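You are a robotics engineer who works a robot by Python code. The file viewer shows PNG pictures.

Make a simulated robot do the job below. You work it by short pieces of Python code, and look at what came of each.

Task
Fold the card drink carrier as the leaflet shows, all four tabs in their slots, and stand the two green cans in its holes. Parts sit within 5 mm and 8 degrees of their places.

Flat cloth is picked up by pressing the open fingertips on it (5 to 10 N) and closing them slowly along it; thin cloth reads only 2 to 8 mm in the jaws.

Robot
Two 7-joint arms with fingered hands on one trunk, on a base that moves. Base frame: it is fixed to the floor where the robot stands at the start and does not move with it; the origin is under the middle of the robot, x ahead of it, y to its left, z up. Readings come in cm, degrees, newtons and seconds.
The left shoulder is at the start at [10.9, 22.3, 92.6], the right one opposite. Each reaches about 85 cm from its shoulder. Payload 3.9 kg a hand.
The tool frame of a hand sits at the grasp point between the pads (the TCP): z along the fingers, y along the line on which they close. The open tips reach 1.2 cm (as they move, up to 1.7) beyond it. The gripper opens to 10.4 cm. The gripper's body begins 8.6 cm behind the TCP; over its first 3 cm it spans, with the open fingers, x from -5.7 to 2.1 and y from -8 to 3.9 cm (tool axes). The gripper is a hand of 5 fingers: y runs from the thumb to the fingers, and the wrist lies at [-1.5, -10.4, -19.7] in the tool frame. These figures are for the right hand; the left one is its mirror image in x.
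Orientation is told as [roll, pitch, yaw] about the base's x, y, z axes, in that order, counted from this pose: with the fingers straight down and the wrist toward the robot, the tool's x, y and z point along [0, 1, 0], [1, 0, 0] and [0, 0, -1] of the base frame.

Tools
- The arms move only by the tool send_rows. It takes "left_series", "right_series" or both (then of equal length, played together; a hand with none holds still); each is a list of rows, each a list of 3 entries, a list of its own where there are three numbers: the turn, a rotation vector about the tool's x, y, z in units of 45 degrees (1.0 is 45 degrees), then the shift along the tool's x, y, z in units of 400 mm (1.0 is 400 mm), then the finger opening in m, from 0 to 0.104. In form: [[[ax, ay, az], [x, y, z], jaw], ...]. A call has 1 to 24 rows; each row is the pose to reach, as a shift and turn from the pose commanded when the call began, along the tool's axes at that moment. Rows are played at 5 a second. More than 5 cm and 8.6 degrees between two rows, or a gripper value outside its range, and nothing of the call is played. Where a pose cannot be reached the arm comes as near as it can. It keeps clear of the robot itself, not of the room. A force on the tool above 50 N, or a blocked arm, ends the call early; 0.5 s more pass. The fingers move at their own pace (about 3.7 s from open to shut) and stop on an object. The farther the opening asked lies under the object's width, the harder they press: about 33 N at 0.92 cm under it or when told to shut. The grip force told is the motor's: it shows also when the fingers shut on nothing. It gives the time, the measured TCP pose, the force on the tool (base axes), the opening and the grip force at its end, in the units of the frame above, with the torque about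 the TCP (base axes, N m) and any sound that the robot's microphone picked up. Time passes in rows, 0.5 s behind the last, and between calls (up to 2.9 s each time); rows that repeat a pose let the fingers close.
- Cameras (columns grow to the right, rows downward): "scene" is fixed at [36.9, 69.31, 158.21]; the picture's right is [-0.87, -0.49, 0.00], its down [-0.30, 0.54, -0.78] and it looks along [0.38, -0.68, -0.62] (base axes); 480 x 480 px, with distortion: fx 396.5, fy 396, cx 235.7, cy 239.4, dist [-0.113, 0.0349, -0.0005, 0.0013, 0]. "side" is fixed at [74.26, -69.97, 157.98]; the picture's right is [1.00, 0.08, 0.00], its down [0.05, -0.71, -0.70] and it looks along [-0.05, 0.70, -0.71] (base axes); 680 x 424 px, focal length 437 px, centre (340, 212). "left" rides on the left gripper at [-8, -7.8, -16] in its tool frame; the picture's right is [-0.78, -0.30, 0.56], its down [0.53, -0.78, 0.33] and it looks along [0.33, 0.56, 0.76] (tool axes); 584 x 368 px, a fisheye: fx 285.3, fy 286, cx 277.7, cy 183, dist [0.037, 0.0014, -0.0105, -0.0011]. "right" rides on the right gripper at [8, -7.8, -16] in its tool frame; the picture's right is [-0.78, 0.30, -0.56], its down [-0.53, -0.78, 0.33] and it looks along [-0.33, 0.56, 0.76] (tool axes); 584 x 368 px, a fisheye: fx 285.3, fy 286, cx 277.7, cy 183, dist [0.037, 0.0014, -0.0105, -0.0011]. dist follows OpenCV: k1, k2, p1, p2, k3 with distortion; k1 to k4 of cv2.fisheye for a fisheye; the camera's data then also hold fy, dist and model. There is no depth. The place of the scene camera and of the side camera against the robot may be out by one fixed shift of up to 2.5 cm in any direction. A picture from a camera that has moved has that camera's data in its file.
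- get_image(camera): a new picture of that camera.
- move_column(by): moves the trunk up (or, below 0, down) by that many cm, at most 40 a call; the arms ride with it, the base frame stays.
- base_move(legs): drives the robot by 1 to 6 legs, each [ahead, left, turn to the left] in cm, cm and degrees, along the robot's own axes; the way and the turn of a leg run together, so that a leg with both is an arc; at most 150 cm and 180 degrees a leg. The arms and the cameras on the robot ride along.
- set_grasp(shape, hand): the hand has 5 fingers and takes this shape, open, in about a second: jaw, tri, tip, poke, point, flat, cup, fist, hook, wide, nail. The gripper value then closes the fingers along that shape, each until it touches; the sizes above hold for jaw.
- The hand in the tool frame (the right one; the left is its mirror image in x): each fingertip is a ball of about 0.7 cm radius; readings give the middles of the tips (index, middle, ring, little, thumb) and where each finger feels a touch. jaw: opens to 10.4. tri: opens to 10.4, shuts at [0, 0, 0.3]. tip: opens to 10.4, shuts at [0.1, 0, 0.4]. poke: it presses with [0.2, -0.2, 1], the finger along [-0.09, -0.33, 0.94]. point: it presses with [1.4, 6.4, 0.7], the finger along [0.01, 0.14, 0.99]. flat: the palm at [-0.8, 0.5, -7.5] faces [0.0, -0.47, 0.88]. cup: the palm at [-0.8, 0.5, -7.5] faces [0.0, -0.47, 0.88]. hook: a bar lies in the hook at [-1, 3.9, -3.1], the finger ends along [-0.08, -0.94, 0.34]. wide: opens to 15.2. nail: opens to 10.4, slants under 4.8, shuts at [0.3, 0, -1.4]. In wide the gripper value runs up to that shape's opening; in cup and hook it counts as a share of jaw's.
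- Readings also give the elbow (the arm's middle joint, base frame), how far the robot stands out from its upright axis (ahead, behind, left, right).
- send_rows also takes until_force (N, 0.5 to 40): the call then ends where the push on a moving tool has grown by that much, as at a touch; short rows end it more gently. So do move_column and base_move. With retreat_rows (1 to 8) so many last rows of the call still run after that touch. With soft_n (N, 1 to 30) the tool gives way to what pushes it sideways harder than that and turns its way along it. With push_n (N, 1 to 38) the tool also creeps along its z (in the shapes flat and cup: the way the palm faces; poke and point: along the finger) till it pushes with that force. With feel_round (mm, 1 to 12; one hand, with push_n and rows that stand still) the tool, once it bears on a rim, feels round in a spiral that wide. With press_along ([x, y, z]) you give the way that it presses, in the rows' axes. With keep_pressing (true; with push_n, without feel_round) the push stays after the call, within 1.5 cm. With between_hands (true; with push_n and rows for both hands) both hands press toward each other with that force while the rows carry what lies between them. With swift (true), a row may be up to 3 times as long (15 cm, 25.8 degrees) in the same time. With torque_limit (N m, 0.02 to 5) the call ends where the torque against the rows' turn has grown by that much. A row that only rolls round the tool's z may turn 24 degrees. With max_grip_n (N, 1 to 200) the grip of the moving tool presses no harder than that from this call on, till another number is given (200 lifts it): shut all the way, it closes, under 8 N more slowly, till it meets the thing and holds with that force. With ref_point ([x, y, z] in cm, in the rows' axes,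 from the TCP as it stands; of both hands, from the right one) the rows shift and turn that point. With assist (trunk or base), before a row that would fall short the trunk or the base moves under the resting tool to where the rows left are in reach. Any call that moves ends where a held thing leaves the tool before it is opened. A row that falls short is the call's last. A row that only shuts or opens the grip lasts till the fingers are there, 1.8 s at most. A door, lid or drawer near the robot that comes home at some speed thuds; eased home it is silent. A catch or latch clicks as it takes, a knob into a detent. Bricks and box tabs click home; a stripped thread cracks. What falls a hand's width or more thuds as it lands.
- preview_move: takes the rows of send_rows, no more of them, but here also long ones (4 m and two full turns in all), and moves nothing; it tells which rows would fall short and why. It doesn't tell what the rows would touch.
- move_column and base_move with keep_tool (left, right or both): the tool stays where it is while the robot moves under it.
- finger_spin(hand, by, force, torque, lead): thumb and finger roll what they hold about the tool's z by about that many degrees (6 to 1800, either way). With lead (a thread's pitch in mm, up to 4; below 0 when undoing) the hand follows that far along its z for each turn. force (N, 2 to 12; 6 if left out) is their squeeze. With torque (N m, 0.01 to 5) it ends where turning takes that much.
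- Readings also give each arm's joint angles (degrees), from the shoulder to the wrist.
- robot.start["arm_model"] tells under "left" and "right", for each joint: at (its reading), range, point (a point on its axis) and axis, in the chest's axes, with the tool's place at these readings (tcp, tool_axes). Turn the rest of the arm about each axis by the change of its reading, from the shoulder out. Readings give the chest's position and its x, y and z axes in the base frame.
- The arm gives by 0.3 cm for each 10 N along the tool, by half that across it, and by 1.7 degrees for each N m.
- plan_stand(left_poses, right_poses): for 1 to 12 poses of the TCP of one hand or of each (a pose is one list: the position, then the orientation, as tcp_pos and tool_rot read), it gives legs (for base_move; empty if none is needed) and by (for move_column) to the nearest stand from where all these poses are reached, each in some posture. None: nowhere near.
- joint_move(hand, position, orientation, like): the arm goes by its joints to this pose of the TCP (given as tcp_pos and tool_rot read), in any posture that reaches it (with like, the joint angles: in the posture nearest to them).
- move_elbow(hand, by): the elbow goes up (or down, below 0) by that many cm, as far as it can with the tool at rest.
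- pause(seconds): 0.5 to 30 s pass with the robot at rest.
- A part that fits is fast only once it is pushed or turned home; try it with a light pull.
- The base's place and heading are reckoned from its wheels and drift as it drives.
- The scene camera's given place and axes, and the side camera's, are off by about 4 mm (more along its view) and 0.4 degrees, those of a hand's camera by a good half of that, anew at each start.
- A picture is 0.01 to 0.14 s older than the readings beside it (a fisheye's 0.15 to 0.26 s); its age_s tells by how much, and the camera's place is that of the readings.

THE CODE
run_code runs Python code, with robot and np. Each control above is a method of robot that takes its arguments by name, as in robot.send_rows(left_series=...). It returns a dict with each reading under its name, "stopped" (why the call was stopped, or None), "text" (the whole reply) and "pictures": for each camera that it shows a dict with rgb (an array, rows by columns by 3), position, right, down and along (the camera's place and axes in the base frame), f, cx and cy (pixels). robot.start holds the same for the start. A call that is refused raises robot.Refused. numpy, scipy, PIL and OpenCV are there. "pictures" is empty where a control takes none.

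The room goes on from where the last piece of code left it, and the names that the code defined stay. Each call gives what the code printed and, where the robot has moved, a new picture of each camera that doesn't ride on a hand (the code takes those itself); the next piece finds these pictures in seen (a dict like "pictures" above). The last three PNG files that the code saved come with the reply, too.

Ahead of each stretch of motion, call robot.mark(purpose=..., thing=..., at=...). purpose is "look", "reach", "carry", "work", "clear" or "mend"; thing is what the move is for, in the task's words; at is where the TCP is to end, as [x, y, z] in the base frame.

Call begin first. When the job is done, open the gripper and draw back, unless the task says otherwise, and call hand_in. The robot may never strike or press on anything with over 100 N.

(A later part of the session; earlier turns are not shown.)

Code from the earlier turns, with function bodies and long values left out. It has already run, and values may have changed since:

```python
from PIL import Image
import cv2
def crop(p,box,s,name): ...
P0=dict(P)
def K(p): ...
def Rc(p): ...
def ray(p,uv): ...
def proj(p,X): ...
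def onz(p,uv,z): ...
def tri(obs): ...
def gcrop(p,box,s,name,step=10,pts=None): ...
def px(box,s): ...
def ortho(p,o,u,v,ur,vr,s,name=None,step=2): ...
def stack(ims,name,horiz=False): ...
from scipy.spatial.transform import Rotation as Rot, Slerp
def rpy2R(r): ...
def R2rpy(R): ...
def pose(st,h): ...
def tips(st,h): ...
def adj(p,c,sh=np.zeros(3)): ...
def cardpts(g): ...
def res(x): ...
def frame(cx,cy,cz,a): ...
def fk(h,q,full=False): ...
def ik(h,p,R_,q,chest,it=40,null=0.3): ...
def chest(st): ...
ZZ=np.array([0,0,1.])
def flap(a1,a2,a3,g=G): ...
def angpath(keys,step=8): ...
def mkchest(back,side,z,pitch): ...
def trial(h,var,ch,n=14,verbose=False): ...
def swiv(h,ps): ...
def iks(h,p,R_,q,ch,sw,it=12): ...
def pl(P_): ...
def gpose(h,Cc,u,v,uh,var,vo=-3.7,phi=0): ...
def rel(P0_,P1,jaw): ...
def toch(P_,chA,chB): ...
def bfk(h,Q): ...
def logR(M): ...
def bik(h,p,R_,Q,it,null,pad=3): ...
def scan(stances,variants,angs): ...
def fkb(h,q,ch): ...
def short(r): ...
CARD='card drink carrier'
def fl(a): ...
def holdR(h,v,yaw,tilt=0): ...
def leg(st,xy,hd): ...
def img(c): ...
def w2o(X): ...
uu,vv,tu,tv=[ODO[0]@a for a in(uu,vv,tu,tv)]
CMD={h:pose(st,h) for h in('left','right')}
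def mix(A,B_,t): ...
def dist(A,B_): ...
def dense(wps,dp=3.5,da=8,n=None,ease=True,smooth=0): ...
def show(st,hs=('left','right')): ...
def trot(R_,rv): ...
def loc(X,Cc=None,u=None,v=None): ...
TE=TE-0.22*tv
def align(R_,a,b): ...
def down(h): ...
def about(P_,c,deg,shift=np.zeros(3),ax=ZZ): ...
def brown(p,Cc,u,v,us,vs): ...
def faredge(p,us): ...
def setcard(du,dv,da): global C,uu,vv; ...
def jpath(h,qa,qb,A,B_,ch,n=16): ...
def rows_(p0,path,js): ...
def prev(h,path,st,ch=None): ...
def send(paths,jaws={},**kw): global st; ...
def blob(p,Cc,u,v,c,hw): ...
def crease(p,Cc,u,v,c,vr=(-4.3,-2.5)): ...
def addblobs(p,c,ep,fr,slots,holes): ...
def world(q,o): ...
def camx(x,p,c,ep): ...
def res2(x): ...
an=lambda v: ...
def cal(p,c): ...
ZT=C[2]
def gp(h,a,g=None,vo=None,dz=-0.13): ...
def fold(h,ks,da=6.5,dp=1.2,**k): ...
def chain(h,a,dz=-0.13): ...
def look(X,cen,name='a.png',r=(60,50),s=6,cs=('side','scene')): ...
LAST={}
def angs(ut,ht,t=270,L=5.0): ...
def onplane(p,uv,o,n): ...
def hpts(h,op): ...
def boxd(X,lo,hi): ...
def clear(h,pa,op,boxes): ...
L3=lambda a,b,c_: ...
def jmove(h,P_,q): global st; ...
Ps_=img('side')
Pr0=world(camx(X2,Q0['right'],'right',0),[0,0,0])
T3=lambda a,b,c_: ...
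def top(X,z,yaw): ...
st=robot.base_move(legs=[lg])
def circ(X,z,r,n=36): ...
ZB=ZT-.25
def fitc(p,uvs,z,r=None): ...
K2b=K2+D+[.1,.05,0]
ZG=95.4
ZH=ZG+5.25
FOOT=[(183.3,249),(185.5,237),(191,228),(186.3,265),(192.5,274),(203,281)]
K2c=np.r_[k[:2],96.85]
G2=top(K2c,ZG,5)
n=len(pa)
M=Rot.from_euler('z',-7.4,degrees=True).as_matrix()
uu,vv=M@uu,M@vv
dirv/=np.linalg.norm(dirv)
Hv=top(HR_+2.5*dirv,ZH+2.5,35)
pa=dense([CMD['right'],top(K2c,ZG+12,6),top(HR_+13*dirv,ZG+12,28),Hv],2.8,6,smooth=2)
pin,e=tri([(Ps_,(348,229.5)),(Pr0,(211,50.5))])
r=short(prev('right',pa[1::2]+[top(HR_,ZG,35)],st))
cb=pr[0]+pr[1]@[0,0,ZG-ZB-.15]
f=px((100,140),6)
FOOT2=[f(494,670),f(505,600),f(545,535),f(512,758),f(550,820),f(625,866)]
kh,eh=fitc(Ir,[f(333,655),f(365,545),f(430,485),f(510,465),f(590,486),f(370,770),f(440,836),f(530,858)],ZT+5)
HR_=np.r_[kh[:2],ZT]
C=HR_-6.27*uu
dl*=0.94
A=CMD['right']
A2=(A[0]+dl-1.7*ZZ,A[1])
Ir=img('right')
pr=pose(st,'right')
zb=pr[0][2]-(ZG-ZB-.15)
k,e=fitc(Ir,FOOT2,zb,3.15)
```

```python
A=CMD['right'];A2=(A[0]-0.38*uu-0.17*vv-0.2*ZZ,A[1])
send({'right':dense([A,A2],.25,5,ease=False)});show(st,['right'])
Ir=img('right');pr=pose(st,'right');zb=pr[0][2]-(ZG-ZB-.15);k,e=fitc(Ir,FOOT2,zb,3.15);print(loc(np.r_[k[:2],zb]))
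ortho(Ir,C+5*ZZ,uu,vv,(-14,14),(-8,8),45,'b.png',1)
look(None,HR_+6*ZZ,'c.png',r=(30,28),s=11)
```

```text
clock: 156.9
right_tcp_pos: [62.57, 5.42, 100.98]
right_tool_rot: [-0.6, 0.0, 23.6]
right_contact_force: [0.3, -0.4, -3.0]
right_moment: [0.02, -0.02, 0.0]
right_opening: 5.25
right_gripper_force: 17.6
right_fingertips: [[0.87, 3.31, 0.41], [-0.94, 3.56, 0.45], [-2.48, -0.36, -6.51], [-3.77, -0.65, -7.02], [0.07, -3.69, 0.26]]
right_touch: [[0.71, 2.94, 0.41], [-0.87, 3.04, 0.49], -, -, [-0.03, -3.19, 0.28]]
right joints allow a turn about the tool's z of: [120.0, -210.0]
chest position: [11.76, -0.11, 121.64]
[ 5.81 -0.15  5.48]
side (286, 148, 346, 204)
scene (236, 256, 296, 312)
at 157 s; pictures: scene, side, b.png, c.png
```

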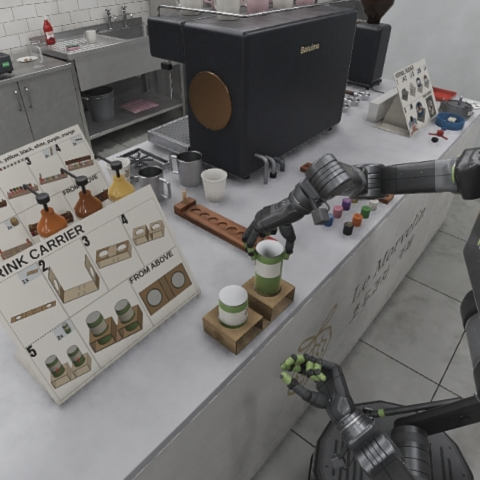

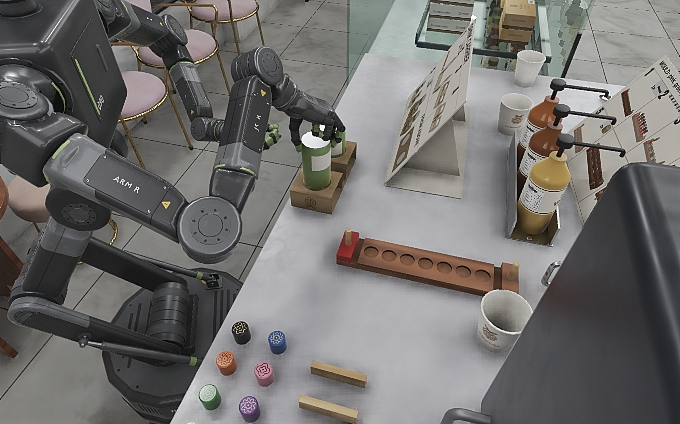

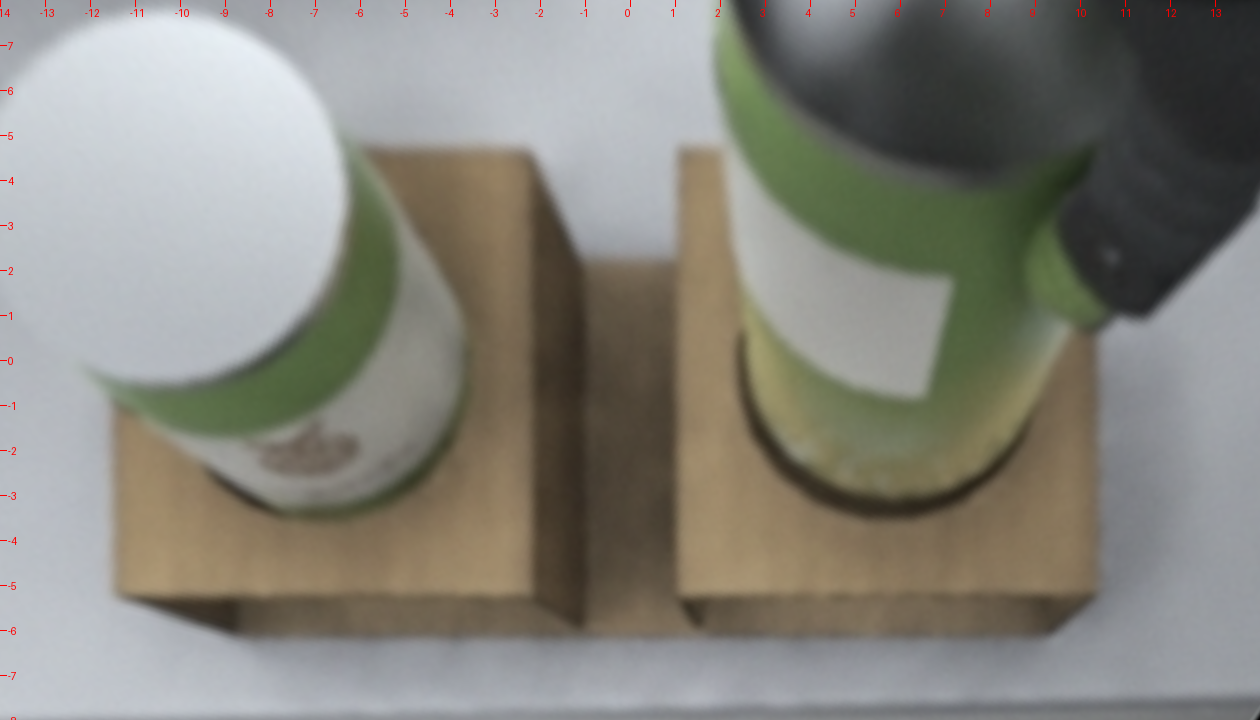

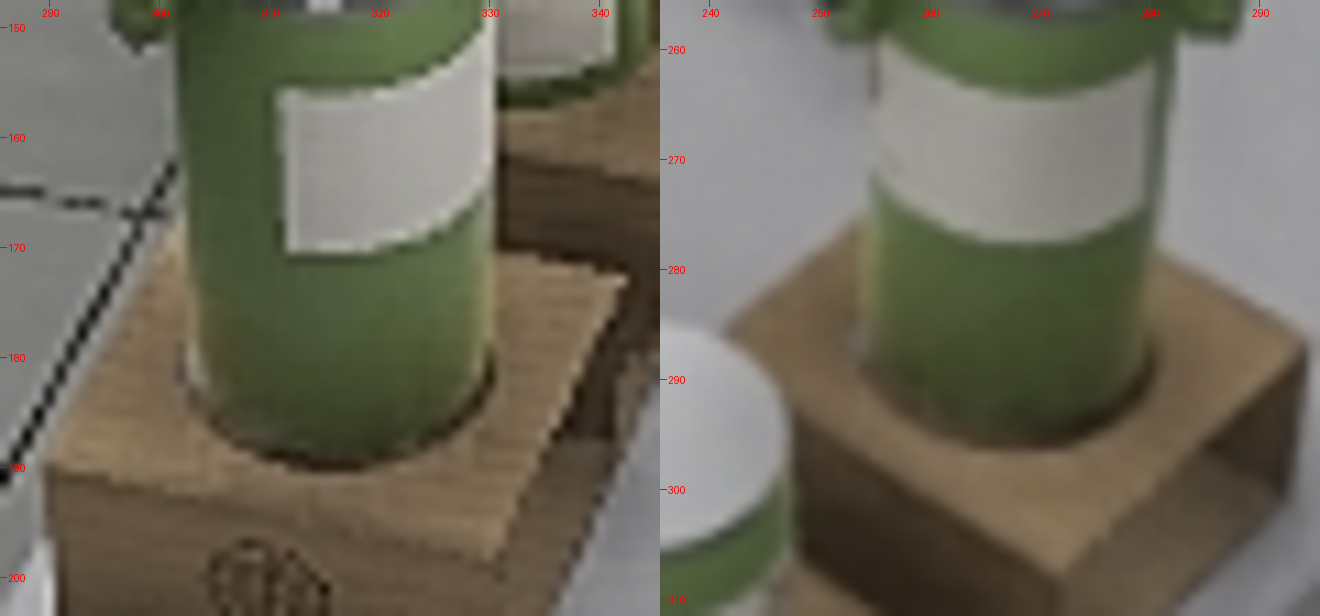

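```python
A=CMD['right'];o=A[0]-0.05*vv
pa=[(o-z*ZZ,A[1]) for z in list(np.arange(.3,4.7,.48))+list(np.arange(4.85,6.5,.2))]
send({'right':pa},until_force=4.5);show(st,['right'])
Ir=img('right');ortho(Ir,C+5*ZZ,uu,vv,(-14,14),(-8,8),45,'b.png',1)
look(None,C+5*ZZ,'c.png',r=(48,48),s=8)
```

```text
STOPPED stopped in row 16 (right hand): the force on the tool changed by as much as was asked; the commanded pose now lies on the row's line, as far along as the tool got
clock: 160.5
right_tcp_pos: [62.48, 5.46, 95.75]
right_tool_rot: [-0.6, 0.0, 23.6]
right_contact_force: [0.0, 0.2, -2.2]
right_moment: [0.03, -0.03, 0.01]
right_opening: 5.27
right_gripper_force: 17.3
right_fingertips: [[0.87, 3.31, 0.41], [-0.85, 3.5, 0.35], [-2.48, -0.36, -6.51], [-3.77, -0.65, -7.02], [0.08, -3.61, 0.37]]
right_touch: [[0.59, 2.96, 0.46], [-0.78, 3.13, 0.46], -, -, [0.09, -3.2, 0.35]]
right joints allow a turn about the tool's z of: [120.0, -210.0]
chest position: [11.73, -0.12, 121.64]
stopped in row 16 (right hand): the force on the tool changed by as much as was asked; the commanded pose now lies on the row's line, as far along as the tool got
side (277, 115, 373, 211)
scene (201, 253, 297, 349)
at 161 s; pictures: scene, side, b.png, c.png
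```

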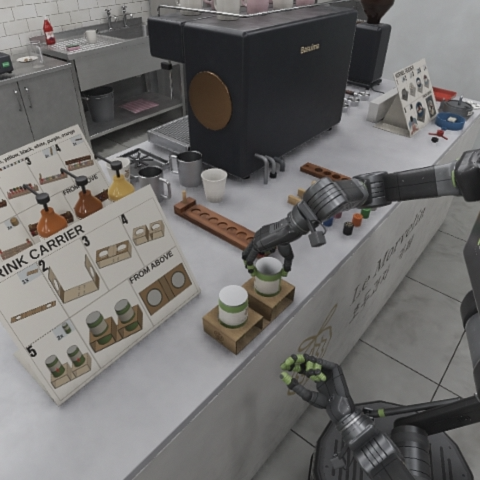

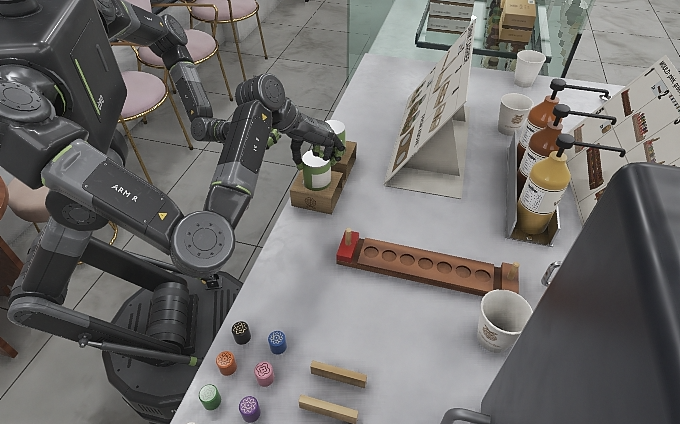

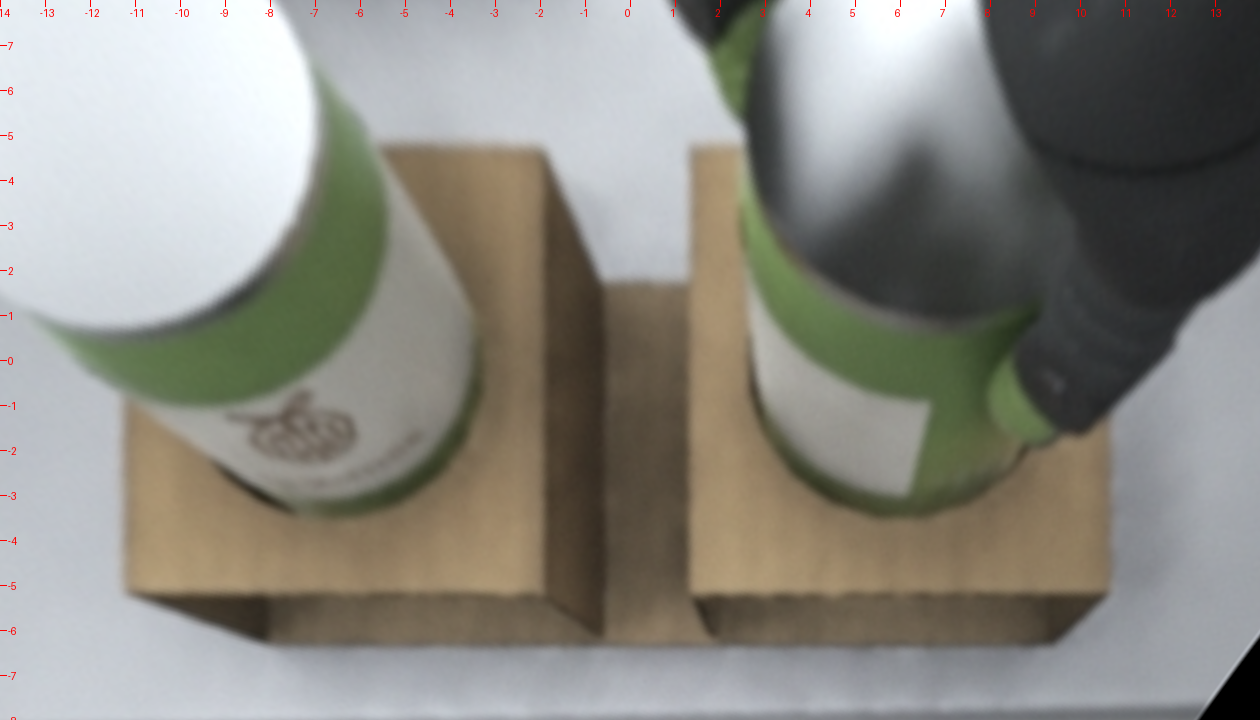

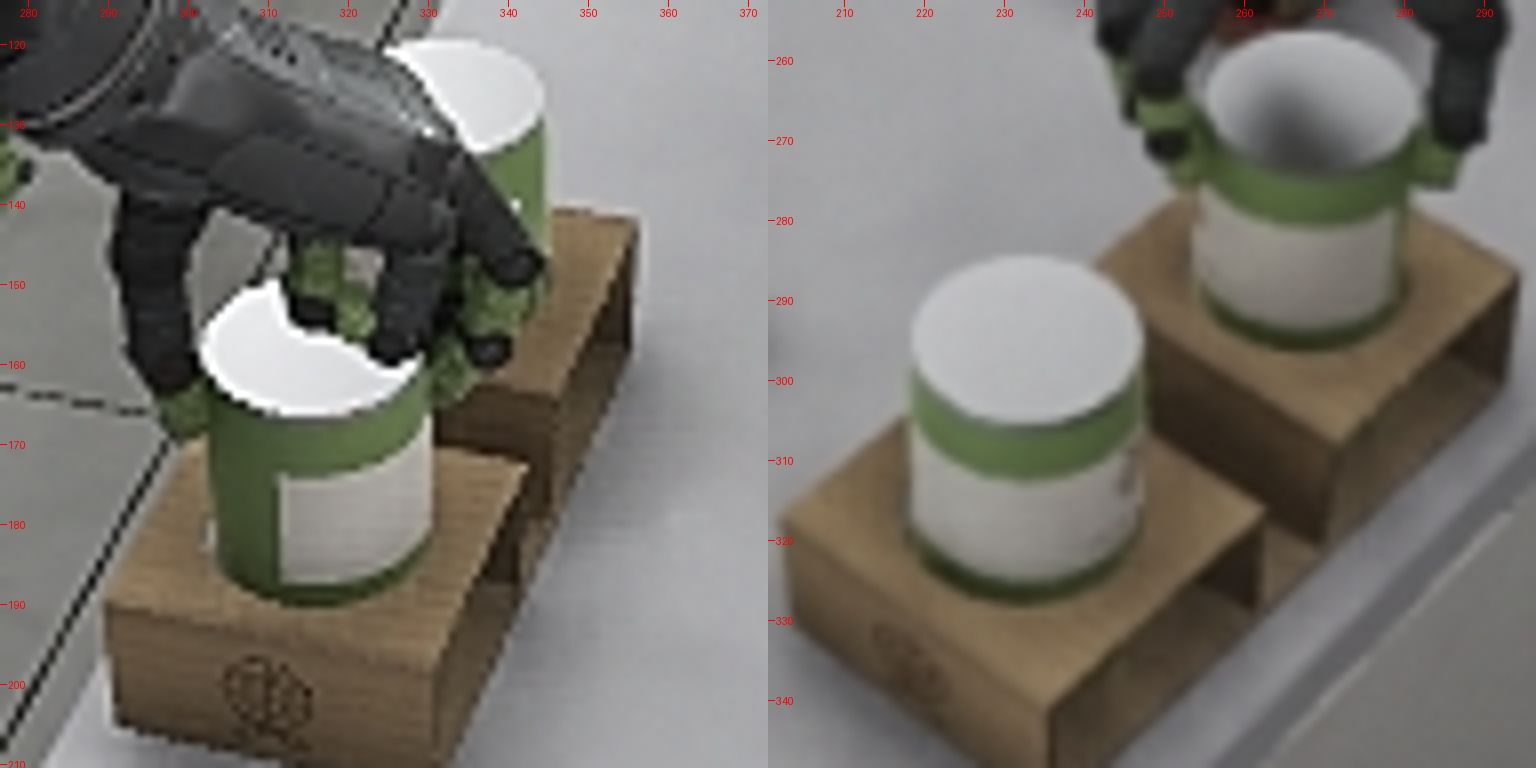

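```python
A=CMD['right'];A=(A[0]-0.06*ZZ,A[1]);E=(A[0]+10*ZZ-12*vv+5*uu,A[1])
pa=[A,A,(A[0]+.8*ZZ,A[1]),(A[0]+2.4*ZZ,A[1]),(A[0]+4.3*ZZ,A[1])]
pa+=dense([pa[-1],(A[0]+8*ZZ,A[1]),E],2.5,6,smooth=1)
r=short(prev('right',pa,st));print(r)
if not r.startswith('every'): pa=pa[:8]
robot.mark(purpose='clear',thing='green can',at=fl(pa[-1][0]))
send({'right':pa},{'right':9.5});show(st)
Ir=img('right');crop(Ir,(60,20,400,300),4,'a.png')
look(None,C+5*ZZ,'c.png',r=(48,50),s=8)
df=[]
for c in('side','scene'):
    a=cv2.GaussianBlur(P0[c]['rgb'].astype(np.float32),(0,0),1);b=cv2.GaussianBlur(LAST[c]['rgb'].astype(np.float32),(0,0),1)
    df.append(Image.fromarray(np.clip(np.abs(a-b*a.mean()/b.mean())*4,0,255).astype(np.uint8)))
stack(df,'b.png',True)
```

```text
every row is in reach
clock: 165.3
left_tcp_pos: [48.79, 24.35, 90.17]
left_tool_rot: [109.8, 3.9, -75.5]
left_contact_force: [0.1, 0.2, -0.4]
left_moment: [-0.05, 0.0, -0.02]
left_opening: 1.08
left_gripper_force: 0.1
left_fingertips: [[-0.85, 1.41, 0.43], [0.83, 1.45, 0.43], [2.47, -0.72, -5.45], [3.56, -0.8, -6.2], [-0.01, -1.37, 0.29]]
right_tcp_pos: [49.64, 2.97, 105.64]
right_tool_rot: [-0.6, -0.1, 23.6]
right_contact_force: [-0.1, 0.7, 0.4]
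right_moment: [0.03, 0.01, 0.0]
right_opening: 9.57
right_gripper_force: 0.0
right_fingertips: [[0.93, 5.45, 0.39], [-0.76, 5.58, 0.41], [-2.52, -0.72, -5.51], [-3.75, -0.82, -6.14], [0.05, -5.58, 0.31]]
right joints allow a turn about the tool's z of: [130.0, -250.0]
chest position: [11.72, -0.06, 121.7]
side (277, 113, 373, 213)
scene (201, 251, 297, 351)
at 165 s; pictures: scene, side, a.png, c.png, b.png
```

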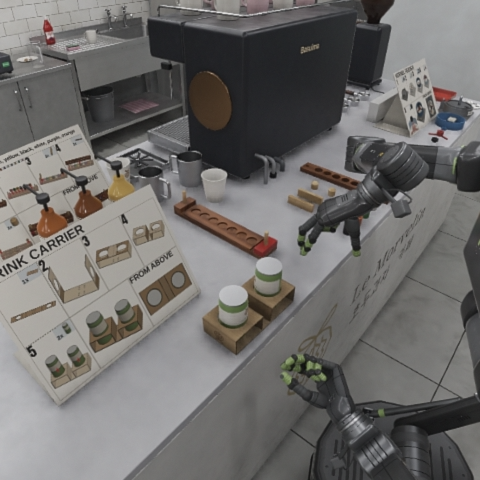

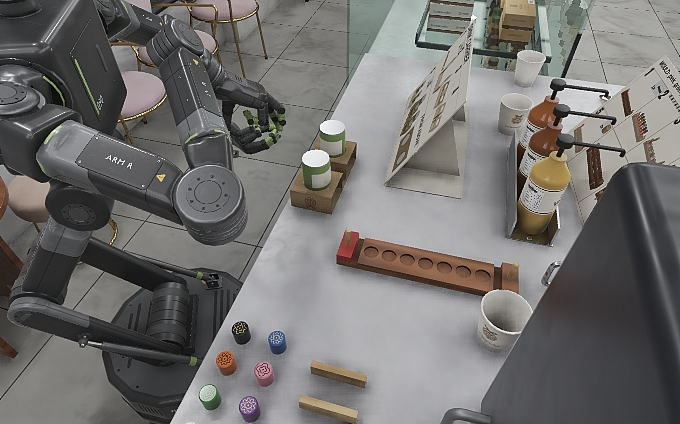

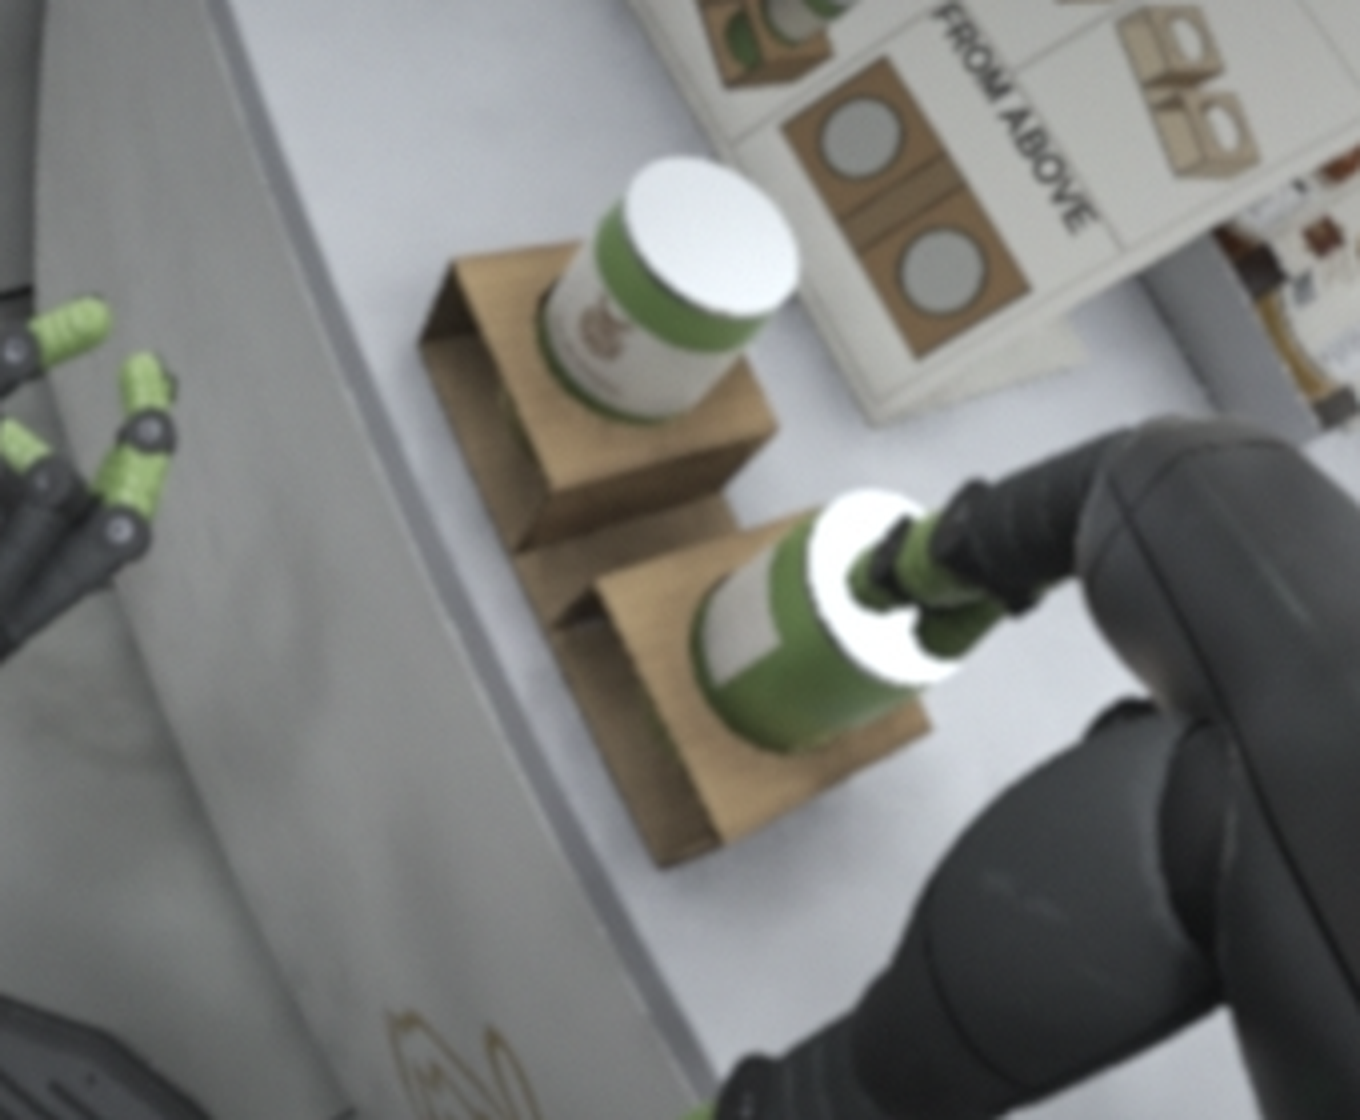

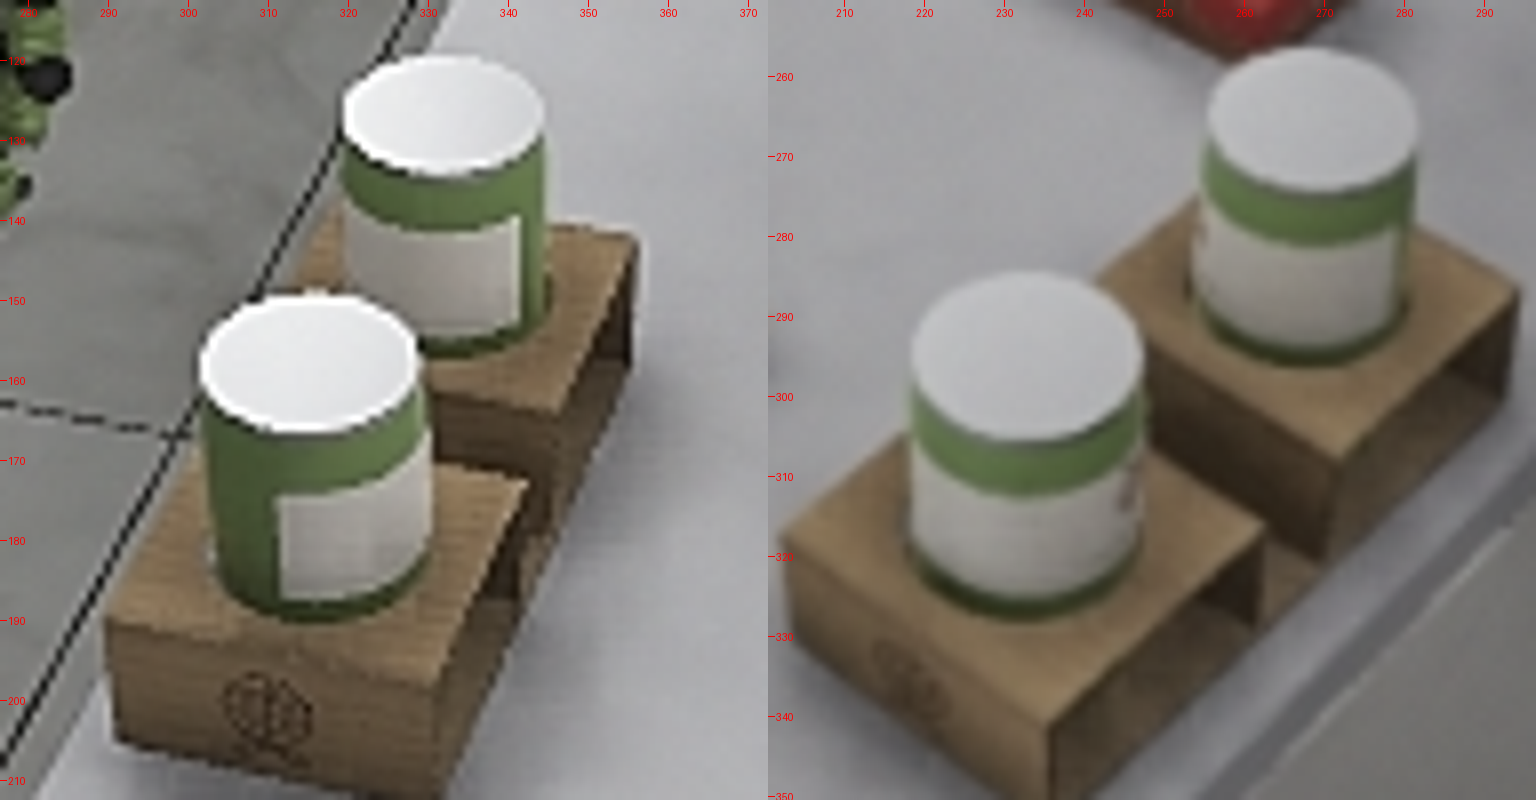

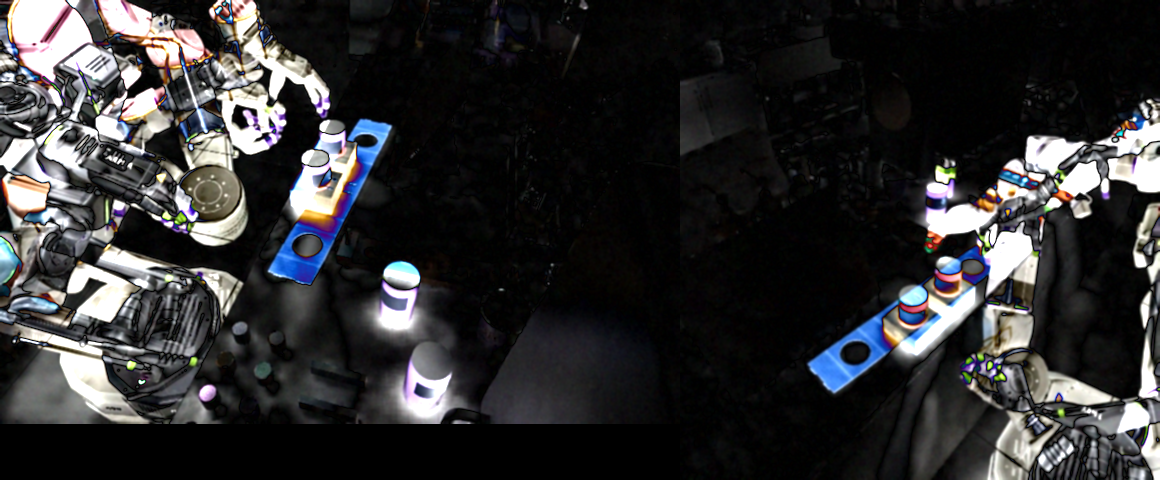

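```python
fs=px((277,113),8);fc=px((201-96,251),8);Sd,Sc=LAST['side'],LAST['scene']
t_=lambda a,b:tri([(Sd,fs(*a)),(Sc,fc(*b))])[0]
Lof,Ron,Rif=t_((639,233),(779,530)),t_((104,616),(1521,290)),t_((528,481),(1093,283))
z=(Lof[2]+Ron[2])/2;Rof=onz(Sd,fs(438,685),z);Lon=onz(Sc,fc(1049,725),z)
Cm=(Lof+Ron+Rof+Lon)/4;Fr=frame(Cm[0],Cm[1],ZT,an(Ron+Rof-Lon-Lof)+90)
for n,X in dict(Lof=Lof,Lon=Lon,Rof=Rof,Ron=Ron,Rif=Rif,Lif=onz(Sd,fs(558,414),z),Lin=onz(Sc,fc(1265,523),z),Rin=onz(Sc,fc(1338,459),z),canL=t_((443,113),(1028,355)),canR=t_((309,361),(1313,118)),
  footL=onz(Sc,fc(789,640),ZT-.15),footR=onz(Sd,fs(113,740),ZT-.15)).items(): print(n,loc(X,*Fr))
```

```text
Lof [-10.92   5.     5.11]
Lon [-10.89  -5.     5.  ]
Rof [10.97  5.04  5.  ]
Ron [10.85 -5.04  4.89]
Rif [2.16 4.91 5.22]
Lif [-1.49  4.99  5.  ]
Lin [-1.63 -4.95  5.  ]
Rin [ 1.63 -5.03  5.  ]
canL [-6.11 -0.03 11.91]
canR [ 6.39 -0.01 11.93]
footL [-10.68   5.2   -0.15]
footR [10.86 -5.2  -0.15]
at 165 s; pictures: none, as the robot has not moved
```

```python
CMD['left']=pose(st,'left');A=CMD['left'];E=(A[0]-3*tv-3*tu,A[1])
robot.mark(purpose='clear',thing=CARD,at=fl(E[0]))
send({'left':dense([A,E],.7,5)},{'left':9.5});show(st,['left'])
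```

```text
clock: 168.1
left_tcp_pos: [46.58, 27.77, 90.26]
left_tool_rot: [109.8, 3.9, -75.5]
left_contact_force: [0.0, -0.8, -0.5]
left_moment: [-0.01, 0.02, 0.02]
left_opening: 9.53
left_gripper_force: 0.1
left_fingertips: [[-0.91, 5.48, 0.37], [0.8, 5.42, 0.43], [2.47, -0.72, -5.45], [3.56, -0.8, -6.2], [-0.01, -5.55, 0.28]]
left joints allow a turn about the tool's z of: [200.0, -130.0]
chest position: [11.71, -0.05, 121.7]
at 168 s; pictures: scene, side
```

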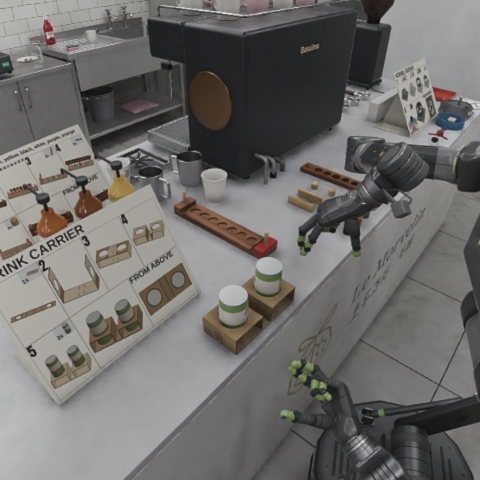

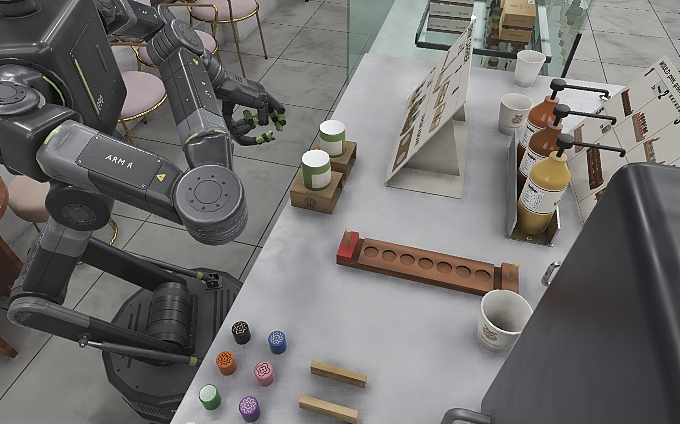

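Request:
hand_in()

```text
Handed in.
```

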